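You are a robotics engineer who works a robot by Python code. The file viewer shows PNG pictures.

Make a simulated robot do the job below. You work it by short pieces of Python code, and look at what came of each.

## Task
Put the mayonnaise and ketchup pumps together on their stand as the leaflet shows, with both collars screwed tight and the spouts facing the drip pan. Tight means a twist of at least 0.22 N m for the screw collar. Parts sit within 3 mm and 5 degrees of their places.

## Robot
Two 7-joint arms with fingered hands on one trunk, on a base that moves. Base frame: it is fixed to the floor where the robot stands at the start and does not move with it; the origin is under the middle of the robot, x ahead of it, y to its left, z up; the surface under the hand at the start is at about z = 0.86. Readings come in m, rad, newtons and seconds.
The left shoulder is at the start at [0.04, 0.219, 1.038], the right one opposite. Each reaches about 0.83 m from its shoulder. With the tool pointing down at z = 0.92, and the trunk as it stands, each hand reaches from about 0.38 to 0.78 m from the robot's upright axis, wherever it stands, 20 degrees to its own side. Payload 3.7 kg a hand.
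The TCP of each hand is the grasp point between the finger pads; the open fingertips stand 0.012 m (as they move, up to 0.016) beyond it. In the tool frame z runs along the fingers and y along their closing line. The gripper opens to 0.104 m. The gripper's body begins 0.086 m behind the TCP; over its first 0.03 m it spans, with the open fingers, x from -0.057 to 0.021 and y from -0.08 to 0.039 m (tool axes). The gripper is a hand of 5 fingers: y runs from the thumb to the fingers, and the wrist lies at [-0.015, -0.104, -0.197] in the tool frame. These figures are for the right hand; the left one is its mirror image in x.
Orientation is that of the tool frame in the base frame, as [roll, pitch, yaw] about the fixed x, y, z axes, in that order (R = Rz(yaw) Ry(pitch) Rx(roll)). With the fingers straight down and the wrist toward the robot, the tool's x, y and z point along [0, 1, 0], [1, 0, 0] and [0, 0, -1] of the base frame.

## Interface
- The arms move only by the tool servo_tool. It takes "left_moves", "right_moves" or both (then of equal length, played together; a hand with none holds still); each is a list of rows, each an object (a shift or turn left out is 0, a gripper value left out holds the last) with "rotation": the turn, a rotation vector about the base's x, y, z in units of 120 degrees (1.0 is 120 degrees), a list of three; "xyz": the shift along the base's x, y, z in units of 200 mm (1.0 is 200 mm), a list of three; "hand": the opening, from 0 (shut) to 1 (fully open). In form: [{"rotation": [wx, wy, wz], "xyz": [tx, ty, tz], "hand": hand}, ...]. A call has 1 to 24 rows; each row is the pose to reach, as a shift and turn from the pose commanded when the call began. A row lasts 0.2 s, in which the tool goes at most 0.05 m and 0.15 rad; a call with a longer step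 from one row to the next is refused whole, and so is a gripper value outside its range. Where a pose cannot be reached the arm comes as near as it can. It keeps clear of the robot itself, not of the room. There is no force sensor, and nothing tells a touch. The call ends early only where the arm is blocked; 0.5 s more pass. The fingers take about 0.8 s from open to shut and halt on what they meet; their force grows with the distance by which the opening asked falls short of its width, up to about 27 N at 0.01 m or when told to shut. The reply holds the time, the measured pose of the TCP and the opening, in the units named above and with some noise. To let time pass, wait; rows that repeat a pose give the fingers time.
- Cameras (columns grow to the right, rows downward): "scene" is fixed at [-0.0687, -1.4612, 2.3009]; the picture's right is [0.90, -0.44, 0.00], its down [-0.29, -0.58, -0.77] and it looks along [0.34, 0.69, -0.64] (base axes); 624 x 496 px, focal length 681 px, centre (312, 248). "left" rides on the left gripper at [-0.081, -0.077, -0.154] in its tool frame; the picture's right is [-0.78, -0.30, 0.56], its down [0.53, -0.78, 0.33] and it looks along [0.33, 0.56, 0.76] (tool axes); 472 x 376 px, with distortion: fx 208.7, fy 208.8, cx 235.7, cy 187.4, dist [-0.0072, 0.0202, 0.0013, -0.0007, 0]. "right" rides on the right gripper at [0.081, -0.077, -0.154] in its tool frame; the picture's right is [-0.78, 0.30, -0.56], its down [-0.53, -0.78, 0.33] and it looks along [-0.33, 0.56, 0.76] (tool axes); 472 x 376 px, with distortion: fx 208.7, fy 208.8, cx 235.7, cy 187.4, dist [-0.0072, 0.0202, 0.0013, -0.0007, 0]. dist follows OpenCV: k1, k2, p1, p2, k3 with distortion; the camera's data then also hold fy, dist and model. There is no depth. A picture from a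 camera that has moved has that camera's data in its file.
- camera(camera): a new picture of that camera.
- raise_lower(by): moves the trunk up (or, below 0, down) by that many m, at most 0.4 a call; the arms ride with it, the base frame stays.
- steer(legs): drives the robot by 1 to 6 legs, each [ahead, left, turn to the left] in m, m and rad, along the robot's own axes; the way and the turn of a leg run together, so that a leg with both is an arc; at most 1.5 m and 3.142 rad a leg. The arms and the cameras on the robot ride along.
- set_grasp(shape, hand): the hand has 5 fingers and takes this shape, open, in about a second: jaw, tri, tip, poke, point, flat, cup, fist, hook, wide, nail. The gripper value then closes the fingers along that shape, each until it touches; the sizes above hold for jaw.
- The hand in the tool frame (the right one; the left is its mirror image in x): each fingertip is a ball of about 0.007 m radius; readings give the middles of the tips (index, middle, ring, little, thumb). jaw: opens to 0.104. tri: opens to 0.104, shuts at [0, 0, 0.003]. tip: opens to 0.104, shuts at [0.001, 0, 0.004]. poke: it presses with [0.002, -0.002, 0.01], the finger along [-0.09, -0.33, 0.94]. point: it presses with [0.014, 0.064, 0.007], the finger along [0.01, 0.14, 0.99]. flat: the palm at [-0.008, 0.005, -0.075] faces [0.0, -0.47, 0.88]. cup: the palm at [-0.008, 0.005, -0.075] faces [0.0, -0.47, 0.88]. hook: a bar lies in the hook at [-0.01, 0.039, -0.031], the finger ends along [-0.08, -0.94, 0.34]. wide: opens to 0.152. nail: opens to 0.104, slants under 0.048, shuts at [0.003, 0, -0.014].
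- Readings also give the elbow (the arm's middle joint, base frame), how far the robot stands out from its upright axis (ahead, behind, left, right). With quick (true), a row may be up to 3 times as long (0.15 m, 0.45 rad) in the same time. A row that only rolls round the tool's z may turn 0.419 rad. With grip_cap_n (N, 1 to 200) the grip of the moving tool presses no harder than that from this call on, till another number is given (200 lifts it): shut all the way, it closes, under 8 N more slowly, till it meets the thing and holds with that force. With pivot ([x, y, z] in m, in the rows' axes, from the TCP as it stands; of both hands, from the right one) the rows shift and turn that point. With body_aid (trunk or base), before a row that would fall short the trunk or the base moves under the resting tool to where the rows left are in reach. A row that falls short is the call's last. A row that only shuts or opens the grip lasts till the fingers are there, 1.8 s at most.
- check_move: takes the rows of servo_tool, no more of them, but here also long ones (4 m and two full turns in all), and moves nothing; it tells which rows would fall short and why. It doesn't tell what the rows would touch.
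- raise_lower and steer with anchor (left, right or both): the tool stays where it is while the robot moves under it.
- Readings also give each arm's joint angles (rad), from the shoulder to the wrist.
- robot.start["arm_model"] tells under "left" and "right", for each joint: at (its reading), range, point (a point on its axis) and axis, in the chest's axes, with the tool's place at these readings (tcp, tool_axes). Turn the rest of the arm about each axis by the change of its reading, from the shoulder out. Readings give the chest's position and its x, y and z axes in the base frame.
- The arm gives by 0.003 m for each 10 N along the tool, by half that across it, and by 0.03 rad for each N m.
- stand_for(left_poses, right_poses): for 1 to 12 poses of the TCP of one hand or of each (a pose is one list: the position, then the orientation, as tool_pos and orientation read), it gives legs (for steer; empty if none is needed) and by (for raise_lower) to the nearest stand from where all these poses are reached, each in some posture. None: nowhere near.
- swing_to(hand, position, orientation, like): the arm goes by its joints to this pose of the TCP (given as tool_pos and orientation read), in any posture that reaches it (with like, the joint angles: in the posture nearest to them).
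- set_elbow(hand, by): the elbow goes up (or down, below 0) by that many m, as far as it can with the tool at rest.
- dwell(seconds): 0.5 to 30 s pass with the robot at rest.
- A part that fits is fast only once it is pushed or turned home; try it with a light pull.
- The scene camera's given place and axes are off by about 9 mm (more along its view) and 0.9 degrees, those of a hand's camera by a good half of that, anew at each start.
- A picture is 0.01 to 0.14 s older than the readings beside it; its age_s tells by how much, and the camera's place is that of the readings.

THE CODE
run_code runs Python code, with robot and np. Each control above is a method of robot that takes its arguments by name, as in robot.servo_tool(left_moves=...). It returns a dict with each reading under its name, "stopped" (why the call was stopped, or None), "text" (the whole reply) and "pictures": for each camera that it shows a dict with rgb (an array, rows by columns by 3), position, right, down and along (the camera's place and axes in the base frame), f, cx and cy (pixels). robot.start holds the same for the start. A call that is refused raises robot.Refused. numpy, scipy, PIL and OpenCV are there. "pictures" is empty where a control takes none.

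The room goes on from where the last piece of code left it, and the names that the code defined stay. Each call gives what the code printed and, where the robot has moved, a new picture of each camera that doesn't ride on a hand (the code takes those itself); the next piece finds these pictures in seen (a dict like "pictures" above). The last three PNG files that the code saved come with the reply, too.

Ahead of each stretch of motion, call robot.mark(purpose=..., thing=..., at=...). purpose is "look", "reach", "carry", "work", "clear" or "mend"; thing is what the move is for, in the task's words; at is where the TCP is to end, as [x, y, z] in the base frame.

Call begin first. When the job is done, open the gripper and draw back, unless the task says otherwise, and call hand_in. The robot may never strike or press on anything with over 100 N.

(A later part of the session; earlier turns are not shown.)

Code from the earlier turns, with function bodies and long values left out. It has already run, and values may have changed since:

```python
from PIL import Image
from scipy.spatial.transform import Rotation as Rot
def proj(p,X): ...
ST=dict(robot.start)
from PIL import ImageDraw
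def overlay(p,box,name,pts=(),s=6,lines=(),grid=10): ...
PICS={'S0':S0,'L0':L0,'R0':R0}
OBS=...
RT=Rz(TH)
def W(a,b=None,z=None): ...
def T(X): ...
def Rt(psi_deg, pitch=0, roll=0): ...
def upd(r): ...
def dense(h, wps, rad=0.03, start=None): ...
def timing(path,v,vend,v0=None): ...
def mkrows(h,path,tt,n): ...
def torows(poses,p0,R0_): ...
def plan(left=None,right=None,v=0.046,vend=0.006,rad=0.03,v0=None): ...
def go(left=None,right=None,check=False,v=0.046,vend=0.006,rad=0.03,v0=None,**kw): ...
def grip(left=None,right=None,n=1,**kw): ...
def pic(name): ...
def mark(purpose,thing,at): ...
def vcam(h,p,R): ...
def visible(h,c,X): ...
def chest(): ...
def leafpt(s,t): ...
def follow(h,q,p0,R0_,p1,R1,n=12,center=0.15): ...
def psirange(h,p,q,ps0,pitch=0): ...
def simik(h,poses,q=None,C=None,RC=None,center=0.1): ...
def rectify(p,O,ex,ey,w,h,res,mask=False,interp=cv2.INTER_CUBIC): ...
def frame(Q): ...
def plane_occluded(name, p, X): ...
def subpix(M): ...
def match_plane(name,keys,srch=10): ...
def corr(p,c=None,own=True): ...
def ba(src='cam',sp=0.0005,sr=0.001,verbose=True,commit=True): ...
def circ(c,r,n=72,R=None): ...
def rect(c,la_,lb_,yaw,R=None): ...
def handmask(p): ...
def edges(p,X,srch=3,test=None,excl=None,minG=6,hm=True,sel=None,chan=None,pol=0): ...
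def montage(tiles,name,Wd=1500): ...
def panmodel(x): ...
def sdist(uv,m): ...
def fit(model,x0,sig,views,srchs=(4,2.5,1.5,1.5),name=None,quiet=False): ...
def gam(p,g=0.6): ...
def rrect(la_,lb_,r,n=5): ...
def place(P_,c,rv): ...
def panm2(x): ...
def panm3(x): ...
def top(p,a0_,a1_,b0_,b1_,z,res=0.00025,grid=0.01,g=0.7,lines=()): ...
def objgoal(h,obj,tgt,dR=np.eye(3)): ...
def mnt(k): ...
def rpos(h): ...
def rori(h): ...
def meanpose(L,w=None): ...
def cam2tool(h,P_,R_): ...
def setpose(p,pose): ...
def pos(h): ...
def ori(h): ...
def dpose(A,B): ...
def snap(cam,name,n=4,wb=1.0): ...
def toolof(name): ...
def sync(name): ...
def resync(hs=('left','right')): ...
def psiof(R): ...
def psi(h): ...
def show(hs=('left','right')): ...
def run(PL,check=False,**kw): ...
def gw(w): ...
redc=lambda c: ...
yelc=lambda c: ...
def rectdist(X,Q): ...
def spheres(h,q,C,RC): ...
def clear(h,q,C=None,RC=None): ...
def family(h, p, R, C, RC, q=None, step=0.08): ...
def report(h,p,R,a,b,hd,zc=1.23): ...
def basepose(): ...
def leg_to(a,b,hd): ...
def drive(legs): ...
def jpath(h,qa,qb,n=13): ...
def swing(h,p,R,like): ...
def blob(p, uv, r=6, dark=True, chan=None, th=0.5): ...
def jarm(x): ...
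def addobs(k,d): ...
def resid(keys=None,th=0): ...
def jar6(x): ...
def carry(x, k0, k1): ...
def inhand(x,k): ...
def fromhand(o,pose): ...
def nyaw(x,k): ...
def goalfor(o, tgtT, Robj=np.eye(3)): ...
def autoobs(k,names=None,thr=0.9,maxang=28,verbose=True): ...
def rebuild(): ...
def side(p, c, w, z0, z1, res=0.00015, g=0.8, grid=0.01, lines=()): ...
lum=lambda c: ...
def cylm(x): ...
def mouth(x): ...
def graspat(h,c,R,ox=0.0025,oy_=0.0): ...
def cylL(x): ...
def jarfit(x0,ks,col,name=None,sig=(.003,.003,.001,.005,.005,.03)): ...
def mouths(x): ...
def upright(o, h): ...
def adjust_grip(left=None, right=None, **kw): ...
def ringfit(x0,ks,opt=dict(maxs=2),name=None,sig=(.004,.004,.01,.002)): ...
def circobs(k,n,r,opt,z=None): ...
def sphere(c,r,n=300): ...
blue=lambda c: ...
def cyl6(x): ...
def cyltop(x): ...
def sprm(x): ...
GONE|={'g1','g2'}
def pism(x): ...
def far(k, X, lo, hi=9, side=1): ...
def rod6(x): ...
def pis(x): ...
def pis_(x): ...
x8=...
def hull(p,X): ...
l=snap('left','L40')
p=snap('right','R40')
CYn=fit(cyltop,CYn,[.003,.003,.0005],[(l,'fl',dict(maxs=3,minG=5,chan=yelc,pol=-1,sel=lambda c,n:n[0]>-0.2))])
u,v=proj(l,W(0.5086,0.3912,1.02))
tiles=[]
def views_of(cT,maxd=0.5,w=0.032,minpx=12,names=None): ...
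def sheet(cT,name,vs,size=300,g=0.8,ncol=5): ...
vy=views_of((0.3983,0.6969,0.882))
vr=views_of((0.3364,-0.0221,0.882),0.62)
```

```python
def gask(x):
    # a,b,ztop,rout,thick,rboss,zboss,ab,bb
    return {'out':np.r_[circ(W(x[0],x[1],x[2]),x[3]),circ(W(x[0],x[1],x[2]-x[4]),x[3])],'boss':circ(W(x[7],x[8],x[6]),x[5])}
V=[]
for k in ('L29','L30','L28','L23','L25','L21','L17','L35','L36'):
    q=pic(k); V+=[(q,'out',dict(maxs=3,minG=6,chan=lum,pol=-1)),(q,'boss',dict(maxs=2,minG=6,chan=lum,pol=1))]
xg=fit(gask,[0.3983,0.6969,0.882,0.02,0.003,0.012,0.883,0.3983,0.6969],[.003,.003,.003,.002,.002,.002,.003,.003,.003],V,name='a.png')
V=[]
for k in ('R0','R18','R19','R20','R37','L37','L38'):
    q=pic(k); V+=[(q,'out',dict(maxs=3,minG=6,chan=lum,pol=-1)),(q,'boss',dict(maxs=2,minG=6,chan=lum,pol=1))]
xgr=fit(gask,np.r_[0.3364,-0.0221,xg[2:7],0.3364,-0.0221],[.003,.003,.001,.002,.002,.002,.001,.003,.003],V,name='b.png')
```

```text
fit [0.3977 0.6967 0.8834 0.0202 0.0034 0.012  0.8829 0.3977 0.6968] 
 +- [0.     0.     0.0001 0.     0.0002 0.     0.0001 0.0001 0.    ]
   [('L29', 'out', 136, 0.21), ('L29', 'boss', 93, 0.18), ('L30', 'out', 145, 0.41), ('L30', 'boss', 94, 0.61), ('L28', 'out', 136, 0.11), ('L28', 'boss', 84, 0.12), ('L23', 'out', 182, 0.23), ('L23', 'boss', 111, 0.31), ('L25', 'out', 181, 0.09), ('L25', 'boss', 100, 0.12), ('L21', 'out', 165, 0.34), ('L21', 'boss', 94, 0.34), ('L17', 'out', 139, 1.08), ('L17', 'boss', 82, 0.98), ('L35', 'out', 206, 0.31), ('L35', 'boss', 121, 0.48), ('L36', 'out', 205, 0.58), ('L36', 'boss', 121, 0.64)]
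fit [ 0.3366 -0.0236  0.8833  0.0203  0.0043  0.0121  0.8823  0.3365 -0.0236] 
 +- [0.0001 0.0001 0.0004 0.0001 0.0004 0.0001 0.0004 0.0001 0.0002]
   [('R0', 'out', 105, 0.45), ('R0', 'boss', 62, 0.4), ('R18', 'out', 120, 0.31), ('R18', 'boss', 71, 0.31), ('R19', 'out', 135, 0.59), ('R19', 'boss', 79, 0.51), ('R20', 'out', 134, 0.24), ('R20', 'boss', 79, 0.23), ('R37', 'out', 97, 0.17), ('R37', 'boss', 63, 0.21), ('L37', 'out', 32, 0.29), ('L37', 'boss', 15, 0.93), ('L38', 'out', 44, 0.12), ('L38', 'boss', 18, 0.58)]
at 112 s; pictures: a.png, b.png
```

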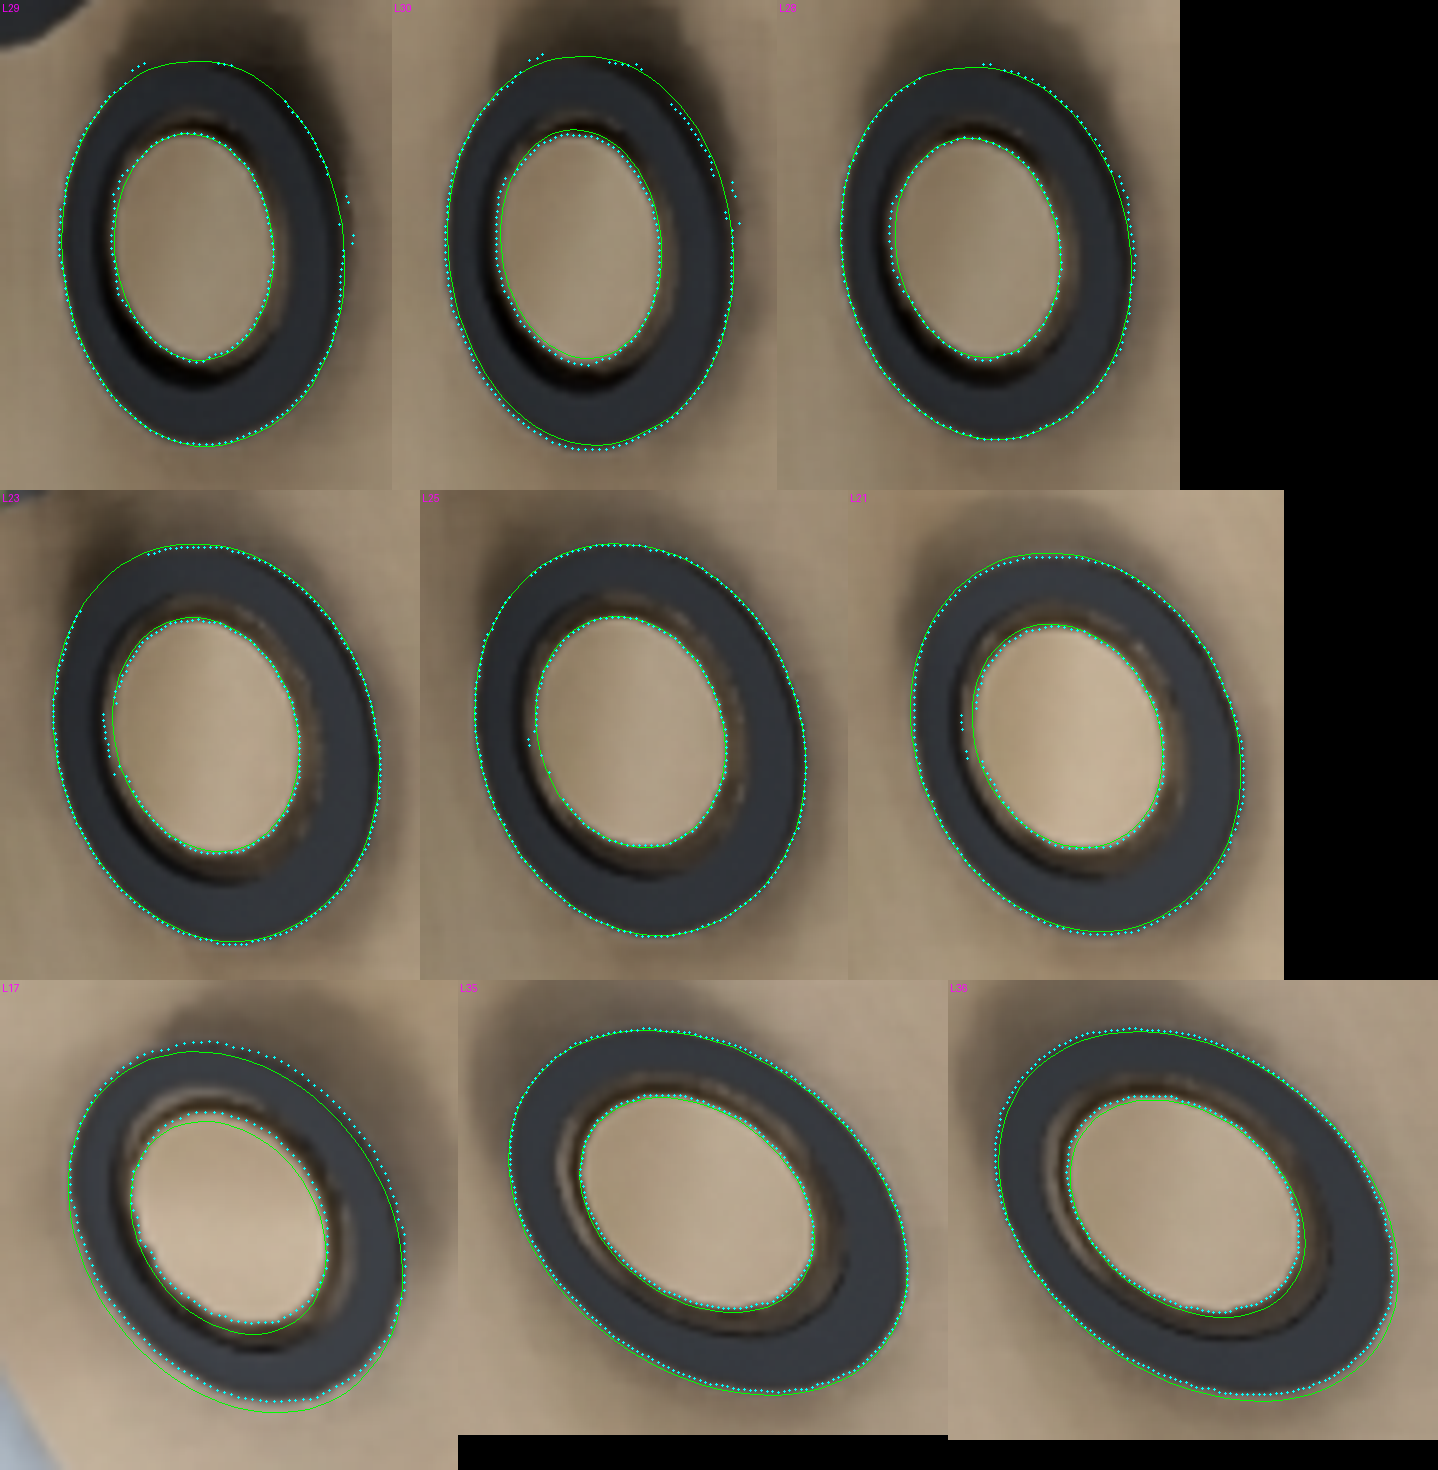

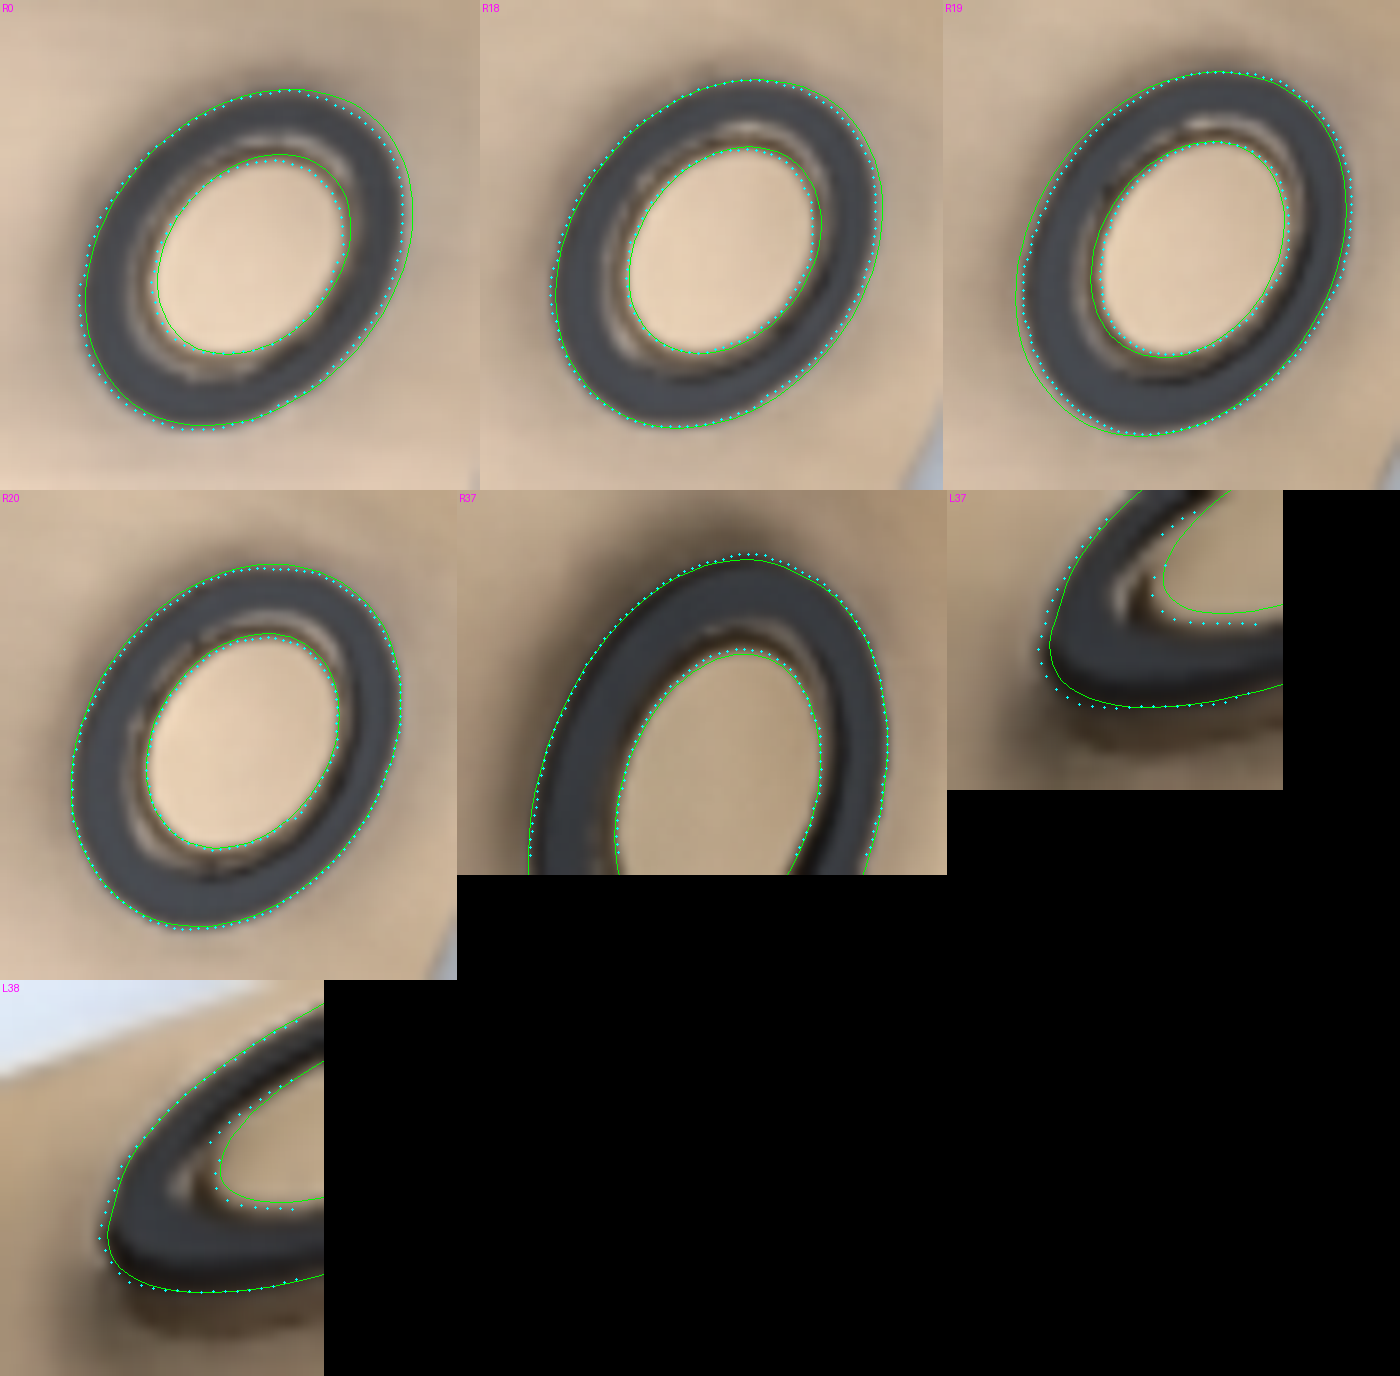

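```python
GONE.add('rpiston')
print([k for k in ST.keys()])
RL=Rt(-50); RR=Rt(12)
pl=pos('left'); tl=graspat('left',W(0.3977,0.6967,0.8845+0.012),RL,0.002,0.0)
L=[(pl+[0,0,0.035],None,gw(0.04)),(W(0.44,0.58,1.04),RL,gw(0.056)),(tl+[0,0,0.04],RL),(tl,RL)]
pr=pos('right'); tr=graspat('right',W(0.5067,0.2784,1.004+0.068+0.012),RR,0.003,0.001)
Rr=[(pr+[0,0,0.04],None),(W(0.46,0.12,1.09),Rt(14)),(tr+[0,0,0.02],RR),(tr,RR)]
if go(left=L,right=Rr,check=True)['ok']:
    mark('carry','red piston',tr)
    go(left=L,right=Rr,v=0.04,vend=0.006,v0=0.008)
    show()
    p=snap('right','R41'); l=snap('left','L41')
    Image.fromarray(l['rgb']).resize((944,752),Image.BICUBIC).save('a.png')
    Image.fromarray(p['rgb']).resize((944,752),Image.BICUBIC).save('b.png')
    overlay(gam(p,0.8),(172,210,252,270),'c.png',s=10,lines=[circ(W(0.5067,0.2784,1.004),0.012)])
```

```text
['stopped', 'text', 'time', 'left_tool_pos', 'left_orientation', 'left_width', 'left_shape', 'left_fingertips', 'left_joint angles', 'left_elbow', 'right_tool_pos', 'right_orientation', 'right_width', 'right_shape', 'right_fingertips', 'right_joint angles', 'right_elbow', 'trunk travel left (down, up)', 'robot x, y, heading', 'stands out', 'chest position', 'chest axes', 'pictures', 'arm_model', "left joints allow a turn about the tool's z of", "right joints allow a turn about the tool's z of"]
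12 rows: in reach
left T [0.3964 0.6956 0.8969] psi -50.03 tilt [ 0.26 -0.05] read-cmd [0.2 0.2 0.4] [-1. -5. -1.] w 0.055 elb [0.101 0.897 1.225] q [ 1.72  1.34 -2.19  1.85  1.89 -0.53 -0.66]
right T [0.5064 0.2804 1.0821] psi 12.02 tilt [-0.17 -0.21] read-cmd [ 1.3 -0.7 -1.9] [-4.  3.  0.] w 0.0039 elb [ 0.275 -0.016  1.279] q [ 1.79  0.64 -1.67  1.82 -1.95  1.21 -2.07]
t 115.6 base [-0.027   0.3709] hd 0.0 chest z 1.2257
R41 cam-cmd [ 1.6 -0.   0.3] [-1.  4.  1.] read-cmd [ 1.3 -0.7 -1.9] [-4.  3.  0.]
L41 cam-cmd [0.5 0.3 1.9] [-1. -4. -0.] read-cmd [0.2 0.2 0.4] [-1. -5. -1.]
at 116 s; pictures: scene, a.png, b.png, c.png
```

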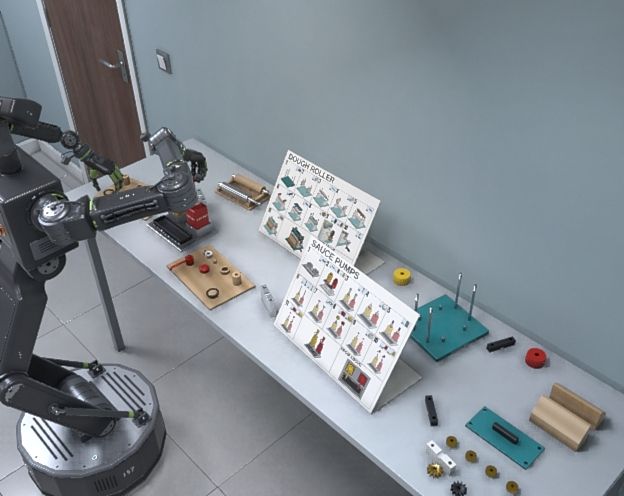

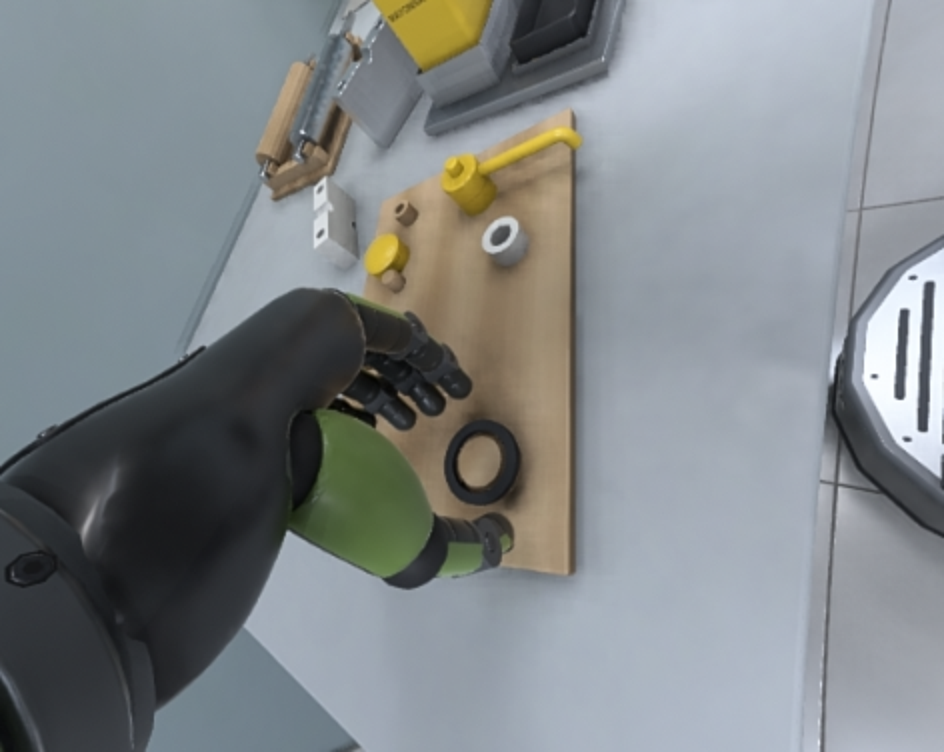

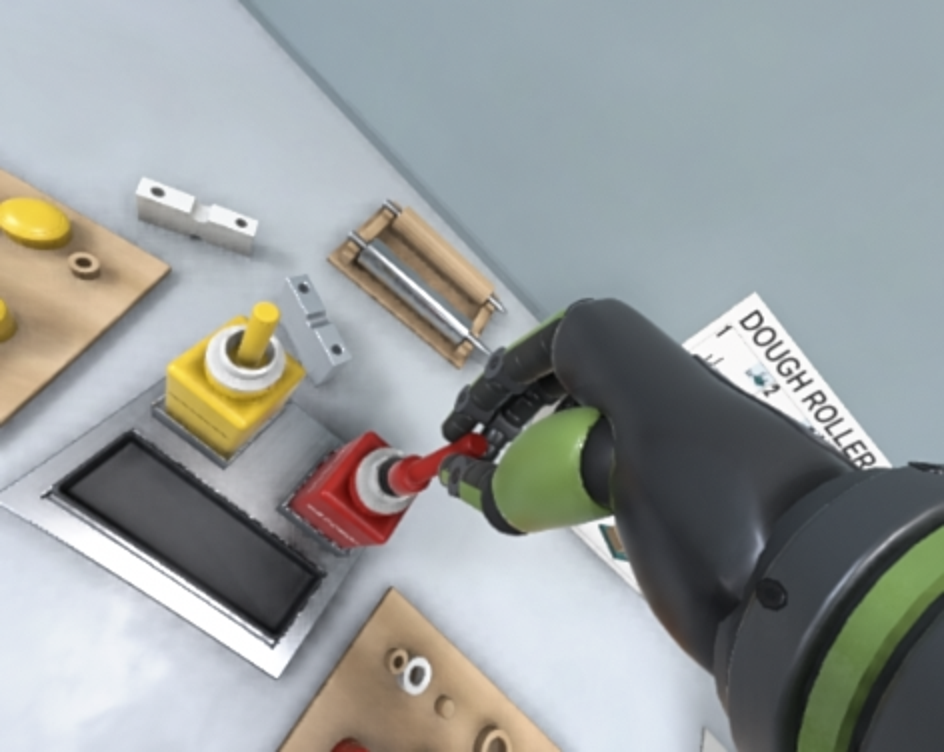

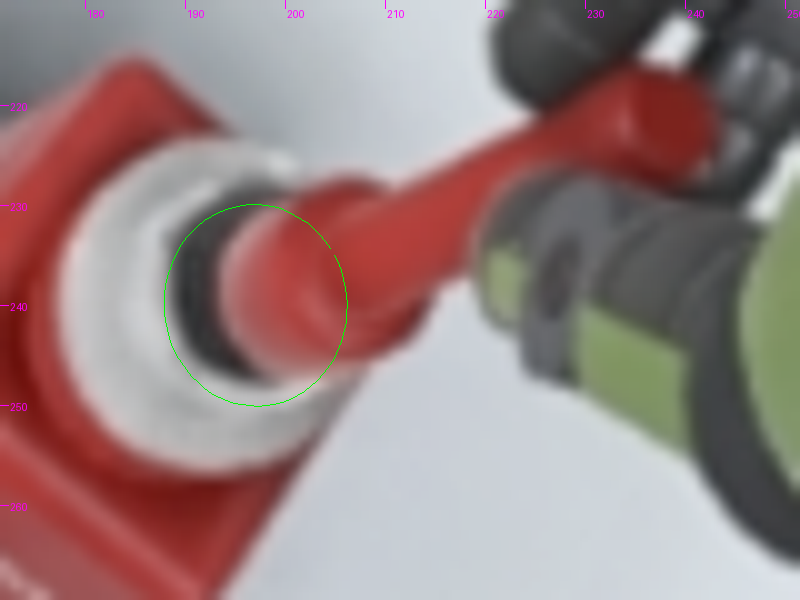

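```python
p=pic('R41'); l=pic('L41')
CRn=fit(cyltop,[0.5067,0.2784,1.004],[.003,.003,.0005],[(p,'fl',dict(maxs=3,minG=5,chan=redc,pol=-1,sel=lambda c,n:n[0]<0.2))])
x0=fromhand((np.array([-0.003,0.002,-0.0065]),np.diag([1,-1,-1.])),toolof('R41'))
selrodR=lambda c,n:(c[0]>238) or (211<c[0]<222 and n[1]<0) or (215<c[0]<219)
xr=fit(pis,np.r_[x0[:3],0,0,x8[5:]],[.002,.002,.0005,.08,.08,.0002,.0005,.0005],[(p,'rod',dict(maxs=3,minG=4,chan=redc,pol=1,hm=False,sel=selrodR)),(p,'head',dict(maxs=3,minG=4,chan=redc,pol=1,hm=False,sel=lambda c,n:c[0]<213))],name='a.png')
oR=inhand(np.r_[xr[:5],0],'R41'); print(oR[0], np.rad2deg(xr[3:5]))
hb=W(xr[:3])+RT@Rot.from_rotvec([xr[3],xr[4],0]).as_matrix()@[0,0,-xr[6]]; print('head bottom',T(hb),'bore',CRn)
print('yellow')
CYr=fit(cyltop,CYn,[.003,.003,.0005],[(p,'fl',dict(maxs=3,minG=5,chan=yelc,pol=-1,sel=lambda c,n:n[1]>-0.2))])
x=fit(rod6,[CYn[0],CYn[1],1.054,0,0],[.003,.003,.003,.05,.05],[(pic('L40'),'rod',dict(maxs=3,minG=4,chan=yelc,pol=1,sel=lambda c,n:c[0]<254)),(p,'rod',dict(maxs=3,minG=4,chan=yelc,pol=1,sel=lambda c,n:c[1]<180))],name='b.png')
print('gasket')
xg1=fit(gask,xg,[.003,.003,.0003,.0002,.0002,.0002,.0003,.003,.003],[(l,'out',dict(maxs=3,minG=6,chan=lum,pol=-1)),(l,'boss',dict(maxs=2,minG=6,chan=lum,pol=1))],name='c.png')
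print(inhand(np.r_[xg1[:3],0,0,0],'L41')[0])
tp=np.array(ST['left_fingertips']).reshape(-1,3); print((tp-rpos('left'))@rori('left'))
```

```text
fit [0.5078 0.2801 1.0041] 
 +- [0.0002 0.0002 0.0005]
   [('R41', 'fl', 53, 0.09)]
fit [ 0.5118  0.2791  1.09   -0.0164  0.071   0.0602  0.0746  0.0099] 
 +- [0.0004 0.0003 0.0005 0.0051 0.0063 0.0002 0.0005 0.0001]
   [('R41', 'rod', 36, 0.09), ('R41', 'head', 51, 0.14)]
[-0.0029  0.0052 -0.0066] [-0.9418  4.0666]
head bottom [0.5065 0.2779 1.0156] bore [0.5078 0.2801 1.0041]
yellow
fit [0.5092 0.3894 1.0045] 
 +- [0.0002 0.0002 0.0005]
   [('R41', 'fl', 62, 0.12)]
fit [ 0.509   0.3891  1.0539 -0.0036  0.019 ] 
 +- [0.0004 0.0001 0.0006 0.0057 0.0151]
   [('L40', 'rod', 70, 0.26), ('R41', 'rod', 66, 0.19)]
gasket
fit [0.3974 0.6974 0.8833 0.0201 0.0034 0.0121 0.8829 0.3975 0.6974] 
 +- [0.0002 0.0001 0.0003 0.0001 0.0002 0.0001 0.0003 0.0002 0.0001]
   [('L41', 'out', 100, 0.08), ('L41', 'boss', 74, 0.13)]
[ 0.0019 -0.0008  0.0139]
[[-0.7267  0.251   0.8916]
 [-0.7178  0.2657  0.8922]
 [-0.7087  0.2803  0.8953]
 [-0.6988  0.2913  0.9083]
 [-0.7834  0.2946  0.8926]]
at 116 s; pictures: a.png, b.png, c.png
```

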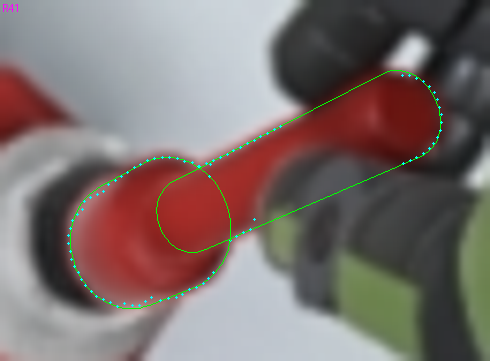

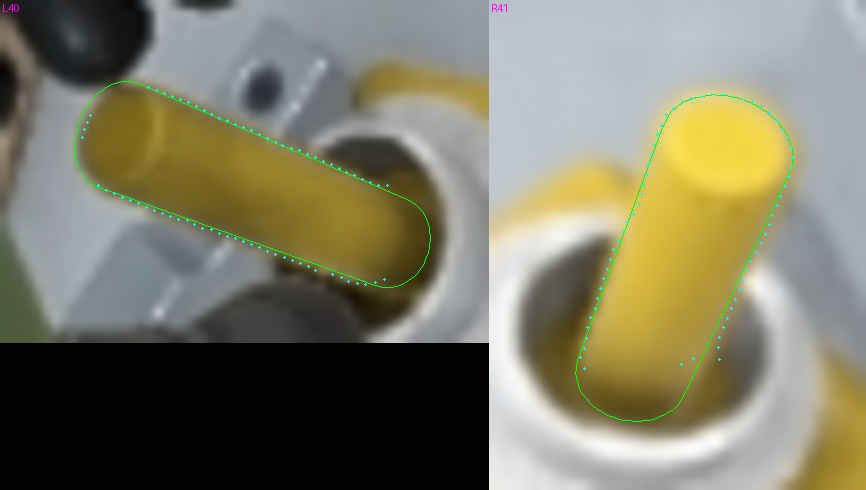

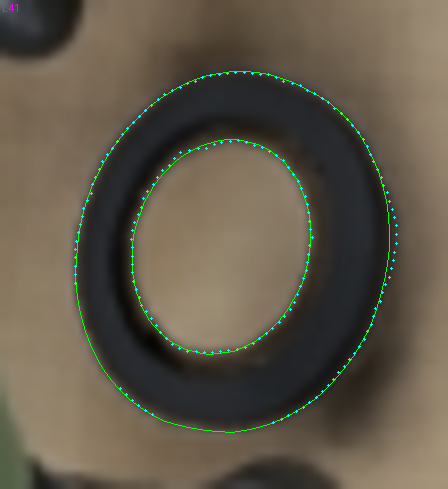

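```python
print(np.array(ST['left_fingertips']).reshape(-1,3))
for k in ('L40','L35','L31','L27','L19','L20'):
    print(k,PICS[k]['st']['left_width'],np.array(PICS[k]['st']['left_fingertips']).reshape(-1,3)[[0,1,4]].round(4).tolist())
```

```text
[[-0.0061  0.0355  0.004 ]
 [ 0.0111  0.035   0.0035]
 [ 0.0283  0.0348  0.0005]
 [ 0.043   0.0373 -0.0124]
 [ 0.0001 -0.0358  0.003 ]]
L40 0.0303 [[-0.0055, 0.022, 0.0047], [0.0114, 0.022, 0.004], [0.0007, -0.0234, 0.0033]]
L35 0.0322 [[-0.0054, 0.0219, 0.0036], [0.0108, 0.0231, 0.0046], [0.0011, -0.0241, 0.0033]]
L31 0.0098 [[-0.0062, 0.0116, 0.0043], [0.012, 0.0112, 0.0043], [-0.0002, -0.0161, 0.0031]]
L27 0.0182 [[-0.0067, 0.016, 0.0041], [0.0104, 0.0159, 0.0035], [-0.0001, -0.0166, 0.003]]
L19 0.0206 [[-0.0063, 0.0157, 0.0041], [0.0104, 0.0168, 0.0047], [0.0003, -0.0191, 0.0032]]
L20 0.0427 [[-0.0062, 0.0267, 0.0041], [0.0111, 0.0279, 0.0039], [-0.0006, -0.0284, 0.0029]]
at 116 s; pictures: none, as the robot has not moved
```

```python
sync('R41'); sync('L41')
oP=upright(oR,'right')
pg,Rg=goalfor(oP,[CRn[0],CRn[1],1.004+0.0746+0.004])
RL=Rt(-50); pl=graspat('left',W(xg1[0],xg1[1],xg1[2]+0.0013),RL,0.0022,0.0)
print(T(pg),psiof(Rg),T(pl))
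mark('carry','red piston',pg+[0,0,-0.031])
go(right=[(pg,Rg)],left=[(pl,RL,gw(0.050))],v=0.008,vend=0.003,v0=0.003)
show(); p=snap('right','R42'); l=snap('left','L42')
CRn=fit(cyltop,CRn,[.003,.003,.0005],[(p,'fl',dict(maxs=3,minG=5,chan=redc,pol=-1,sel=lambda c,n:n[0]<0.2))])
x0=fromhand(oR,toolof('R42'))
xr2=fit(pis,np.r_[x0[:5],xr[5:]],[.001,.001,.0005,.03,.03,.0002,.0005,.0005],[(p,'rod',dict(maxs=3,minG=4,chan=redc,pol=1,hm=False,sel=selrodR)),(p,'head',dict(maxs=3,minG=4,chan=redc,pol=1,hm=False,sel=lambda c,n:c[0]<213))])
hb=W(xr2[:3])+RT@Rot.from_rotvec([xr2[3],xr2[4],0]).as_matrix()@[0,0,-xr2[6]]; print('head bottom',T(hb),'bore',CRn)
overlay(gam(p,0.8),(172,205,252,265),'a.png',s=10,lines=[circ(W(CRn),0.012)])
xg2=fit(gask,xg1,[.003,.003,.0003,.0002,.0002,.0002,.0003,.003,.003],[(l,'out',dict(maxs=3,minG=6,chan=lum,pol=-1)),(l,'boss',dict(maxs=2,minG=6,chan=lum,pol=1))])
print(inhand(np.r_[xg2[:3],0,0,0],'L42')[0])
overlay(gam(l,0.7),(185,175,285,285),'b.png',s=8)
```

```text
[0.5025 0.2819 1.0756] 12.016642062712123 [0.3957 0.6959 0.8846]
left T [0.3963 0.6951 0.8846] psi -50.03 tilt [ 0.22 -0.08] read-cmd [ 0.6 -0.9 -0. ] [-1. -4. -1.] w 0.0497 elb [0.106 0.895 1.227] q [ 1.68  1.33 -2.19  1.83  1.9  -0.49 -0.68]
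right T [0.5023 0.2819 1.0762] psi 12.03 tilt [4.02 0.8 ] read-cmd [-0.2  0.   0.6] [-1. -1.  0.] w 0.004 elb [ 0.27  -0.028  1.278] q [ 1.77  0.67 -1.68  1.91 -2.08  1.18 -1.98]
t 116.7 base [-0.027   0.3709] hd 0.0 chest z 1.2257
R42 cam-cmd [-1.3 -0.5  0.4] [ 1. -3.  0.] read-cmd [-0.2  0.   0.6] [-1. -1.  0.]
L42 cam-cmd [ 0.2 -1.8  1. ] [-2. -4.  0.] read-cmd [ 0.6 -0.9 -0. ] [-1. -4. -1.]
fit [0.5069 0.2798 1.0041] 
 +- [0.0002 0.0002 0.0005]
   [('R42', 'fl', 53, 0.13)]
fit [ 0.507   0.2797  1.0829  0.009  -0.0111  0.0602  0.0746  0.0099] 
 +- [0.0004 0.0003 0.0005 0.0051 0.0061 0.0002 0.0005 0.0002]
   [('R42', 'rod', 34, 0.1), ('R42', 'head', 50, 0.19)]
head bottom [0.5078 0.2804 1.0083] bore [0.5069 0.2798 1.0041]
fit [0.3978 0.6969 0.8834 0.0201 0.0034 0.0121 0.8829 0.3978 0.697 ] 
 +- [0.0003 0.0002 0.0003 0.0001 0.0002 0.0001 0.0003 0.0003 0.0001]
   [('L42', 'out', 62, 0.08), ('L42', 'boss', 68, 0.1)]
[ 0.0026 -0.0003  0.0016]
at 117 s; pictures: scene, a.png, b.png
```

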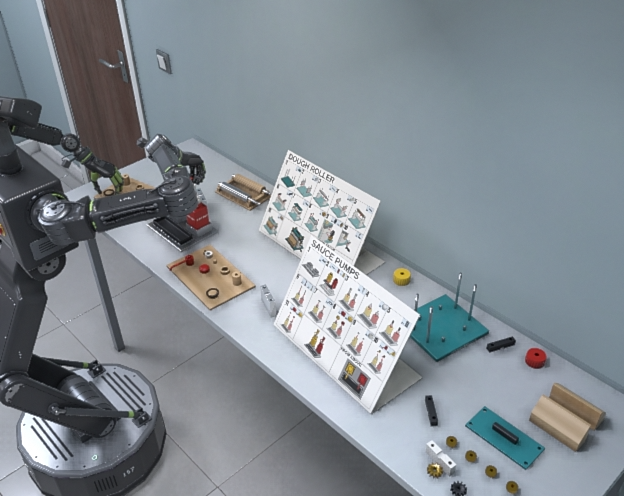

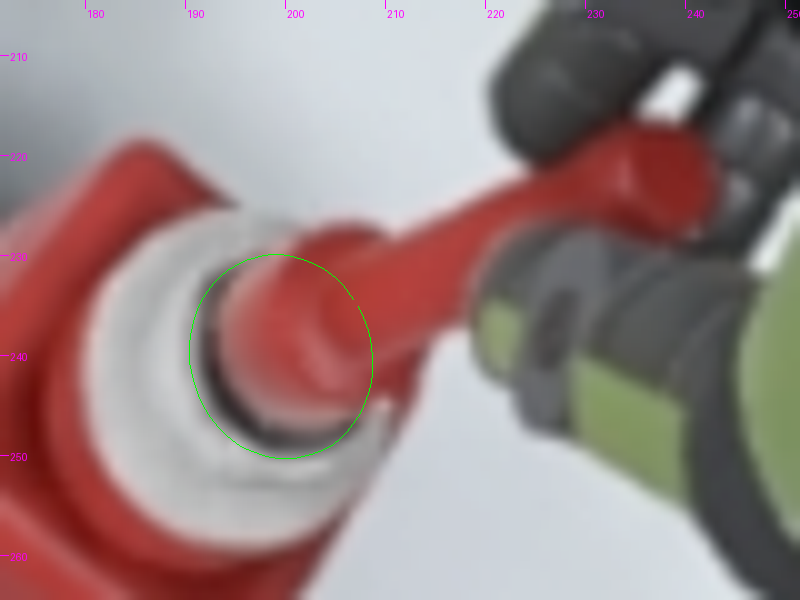

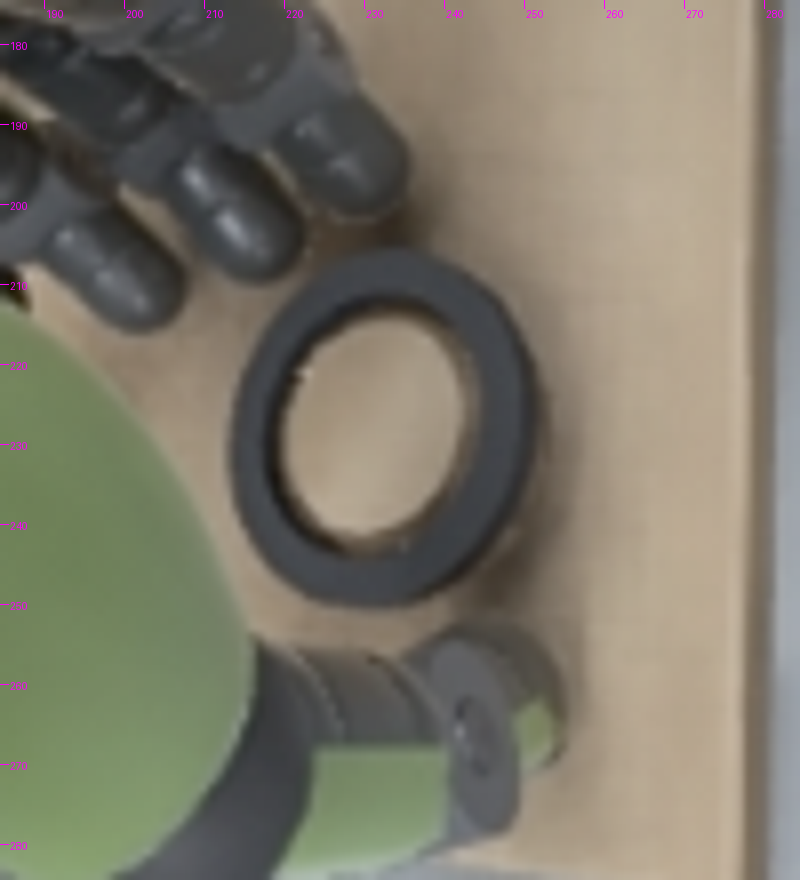

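```python
d=RT@np.array([-0.0007,-0.0005,0]); p1=pos('right')+d+[0,0,-0.002]; p2=p1+[0,0,-0.0285]
mark('carry','red piston',p2)
go(right=[(p1,None),(p2,None)],v=0.008,vend=0.003,rad=0.001,v0=0.002)
show(['right']); p=snap('right','R43')
CRn=fit(cyltop,CRn,[.003,.003,.0005],[(p,'fl',dict(maxs=3,minG=5,chan=redc,pol=-1,sel=lambda c,n:n[0]<0.2))])
x0=fromhand(inhand(np.r_[xr2[:5],0],'R42'),toolof('R43')); print(x0)
M=pis(np.r_[x0[:5],xr2[5:]])
overlay(gam(p,0.8),(172,205,252,265),'a.png',s=10,lines=[circ(W(CRn),0.012),hull(p,M['rod'])])
```

```text
right T [0.5021 0.2807 1.0451] psi 12.08 tilt [4.06 0.87] read-cmd [ 0.3 -0.7 -0. ] [ 0. -2.  1.] w 0.0041 elb [ 0.272 -0.027  1.258] q [ 1.71  0.67 -1.71  1.92 -2.15  1.15 -1.94]
t 118.0 base [-0.027   0.3709] hd 0.0 chest z 1.2257
R43 cam-cmd [-0.7 -0.3  1.1] [ 2. -1. -1.] read-cmd [ 0.3 -0.7 -0. ] [ 0. -2.  1.]
fit [0.5071 0.2802 1.0042] 
 +- [0.0003 0.0002 0.0005]
   [('R43', 'fl', 55, 0.1)]
[ 0.5066  0.279   1.0524  0.0097 -0.0109 -0.0001]
at 118 s; pictures: scene, a.png
```

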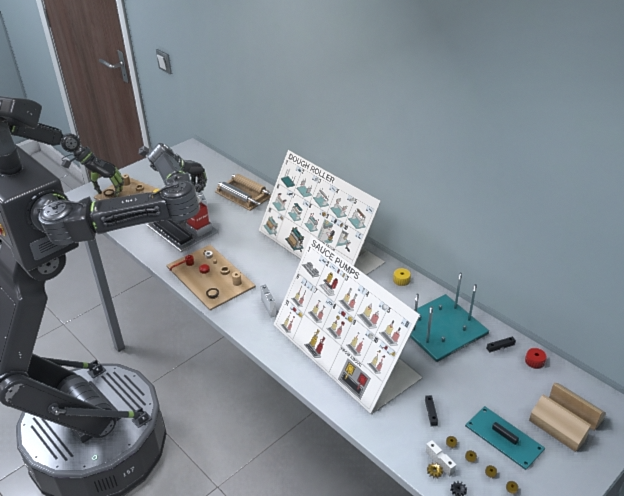

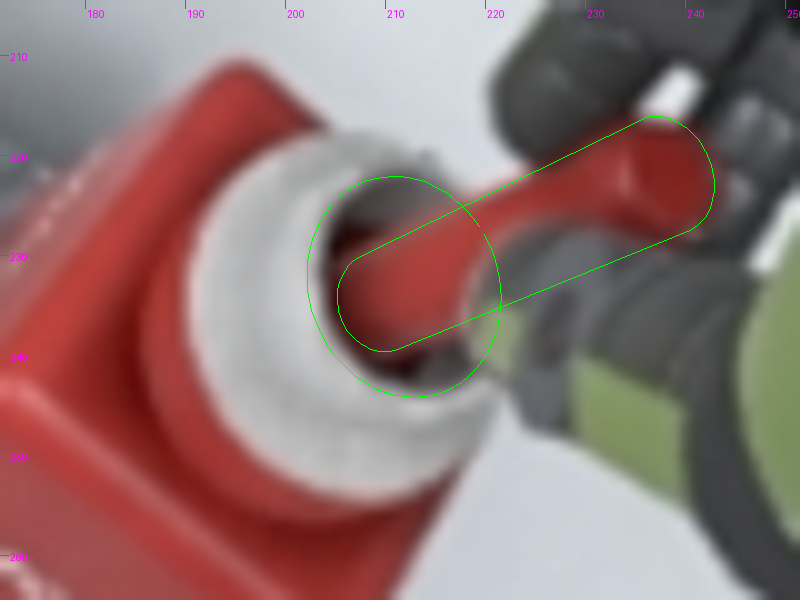

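```python
mark('reach','gasket of the mayonnaise pump',pos('left'))
grip(left=0,right=gw(0.03),grip_cap_n=6)
show(); p=snap('right','R44'); l=snap('left','L44')
CRn=fit(cyltop,CRn,[.003,.003,.0005],[(p,'fl',dict(maxs=3,minG=5,chan=redc,pol=-1,sel=lambda c,n:n[0]<0.2))])
x=fit(rod6,[CRn[0],CRn[1],1.053,0,0],[.001,.001,.003,.02,.02],[(p,'rod',dict(maxs=3,minG=4,chan=redc,pol=1,sel=lambda c,n:c[0]>210))],name='a.png')
xg3=fit(gask,xg2,[.003,.003,.0003,.0002,.0002,.0002,.0003,.003,.003],[(l,'out',dict(maxs=3,minG=6,chan=lum,pol=-1)),(l,'boss',dict(maxs=2,minG=6,chan=lum,pol=1))])
print(inhand(np.r_[xg3[:3],0,0,0],'L44')[0]); print(np.array(ST['left_fingertips']).reshape(-1,3))
overlay(gam(l,0.7),(185,175,285,285),'b.png',s=8)
```

```text
left T [0.3963 0.6951 0.8847] psi -50.03 tilt [ 0.17 -0.2 ] read-cmd [ 0.6 -0.9  0.1] [-4. -3. -1.] w 0.0344 elb [0.106 0.895 1.227] q [ 1.68  1.33 -2.19  1.83  1.9  -0.49 -0.68]
right T [0.502  0.2808 1.0454] psi 12.08 tilt [4.02 0.8 ] read-cmd [ 0.2 -0.6  0.3] [-1. -1.  1.] w 0.0307 elb [ 0.271 -0.031  1.259] q [ 1.71  0.67 -1.71  1.92 -2.15  1.15 -1.94]
t 119.3 base [-0.027   0.3709] hd 0.0 chest z 1.2257
R44 cam-cmd [-0.8 -0.2  1.4] [ 2. -2. -1.] read-cmd [ 0.2 -0.6  0.3] [-1. -1.  1.]
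L44 cam-cmd [ 0.3 -1.8  1.1] [-2. -4. -0.] read-cmd [ 0.6 -0.9  0.1] [-4. -3. -1.]
fit [0.5068 0.2802 1.0043] 
 +- [0.0003 0.0002 0.0005]
   [('R44', 'fl', 54, 0.08)]
fit [ 0.5073  0.2804  1.0529  0.0001 -0.0009] 
 +- [0.0008 0.0004 0.0011 0.0108 0.0172]
   [('R44', 'rod', 68, 0.15)]
fit [0.3984 0.6973 0.8834 0.0201 0.0034 0.0121 0.8829 0.3977 0.697 ] 
 +- [0.0003 0.0002 0.0003 0.0002 0.0002 0.0001 0.0003 0.0003 0.0001]
   [('L44', 'out', 36, 0.07), ('L44', 'boss', 68, 0.14)]
[ 0.0032 -0.0002  0.0017]
[[-0.0052  0.023   0.0037]
 [ 0.0112  0.0236  0.0035]
 [ 0.0279  0.0182  0.    ]
 [ 0.0425  0.0201 -0.0116]
 [-0.0004 -0.025   0.0033]]
at 119 s; pictures: scene, a.png, b.png
```

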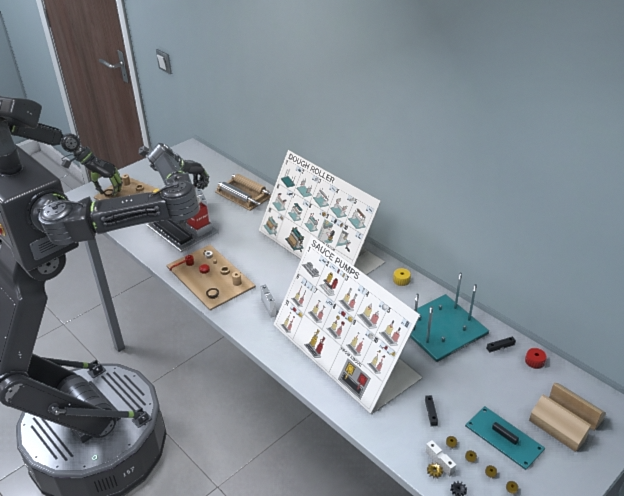

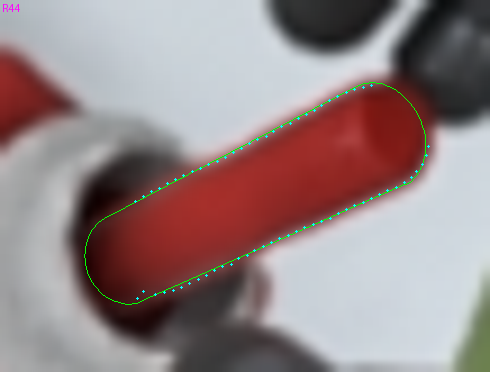

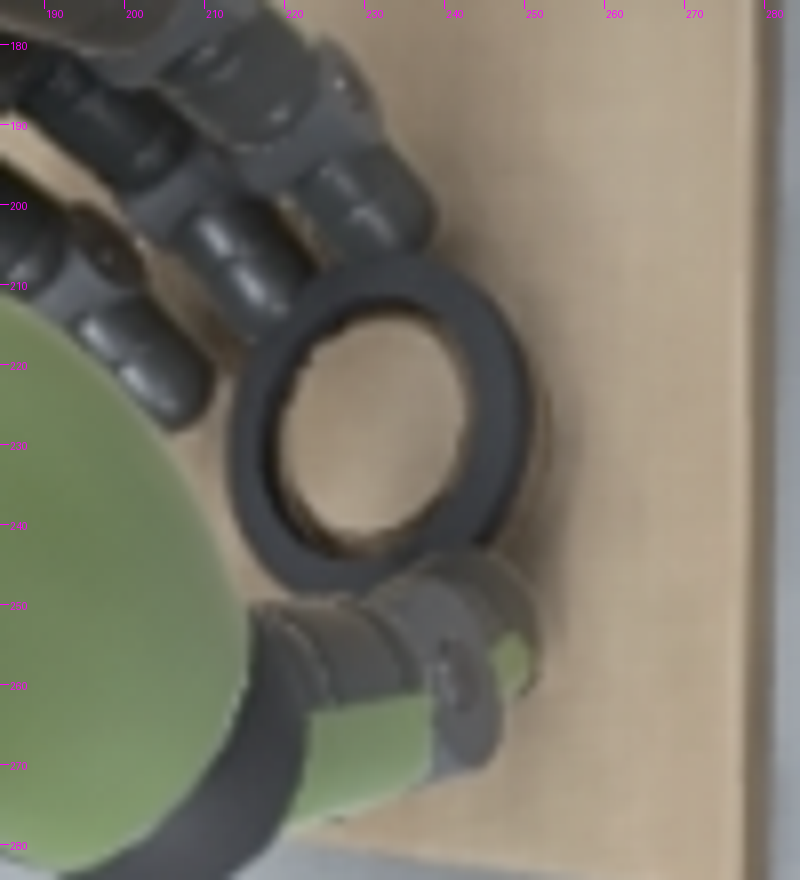

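```python
GONE.add('ygasket'); CR=CRn.copy(); CY=CYn.copy()
RL=Rt(-50); RR=Rt(0)
pl=pos('left'); tl=graspat('left',W(0.5088,0.3893,1.054+0.005+0.010),RL,0.003,0.0)
L=[(pl+[0,0,0.04],None),(W(0.44,0.58,1.08),RL),(tl+[0,0,0.025],RL),(tl,RL)]
pr=pos('right'); tr=graspat('right',W(0.3366,-0.0236,0.8845+0.012),RR,0.0022,0.0)
Rr=[(pr+[0,0,0.035],None,gw(0.04)),(W(0.42,0.12,1.05),Rt(6),gw(0.056)),(tr+[0,0,0.05],RR),(tr,RR)]
if go(left=L,right=Rr,check=True)['ok']:
    mark('carry','gasket of the mayonnaise pump',tl)
    go(left=L,right=Rr,v=0.04,vend=0.006,v0=0.006)
    show()
    p=snap('right','R45'); l=snap('left','L45')
    overlay(gam(l,0.7),(185,175,305,285),'a.png',s=8)
    Image.fromarray(p['rgb']).resize((944,752),Image.BICUBIC).save('b.png')
```

```text
13 rows: in reach
left T [0.5068 0.3901 1.0675] psi -50.03 tilt [0.02 0.06] read-cmd [ 0.3  2.8 -1.5] [ 1. -0. -1.] w 0.0327 elb [0.292 0.721 1.319] q [ 1.92  0.48 -1.93  1.62  1.71 -0.74  0.26]
right T [ 0.3363 -0.0224  0.8956] psi 0.22 tilt [0.21 0.17] read-cmd [-0.3 -1.  -0.9] [ 3. -4.  4.] w 0.0544 elb [-0.001 -0.163  1.218] q [ 1.48  1.68 -2.    2.18 -2.45  0.65 -2.2 ]
t 123.3 base [-0.027   0.3709] hd 0.0 chest z 1.2271
R45 cam-cmd [-0.4 -0.3 -0. ] [ 2. -5.  5.] read-cmd [-0.3 -1.  -0.9] [ 3. -4.  4.]
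L45 cam-cmd [-1.7  0.4 -1.6] [ 1. -1.  0.] read-cmd [ 0.3  2.8 -1.5] [ 1. -0. -1.]
at 123 s; pictures: scene, a.png, b.png
```

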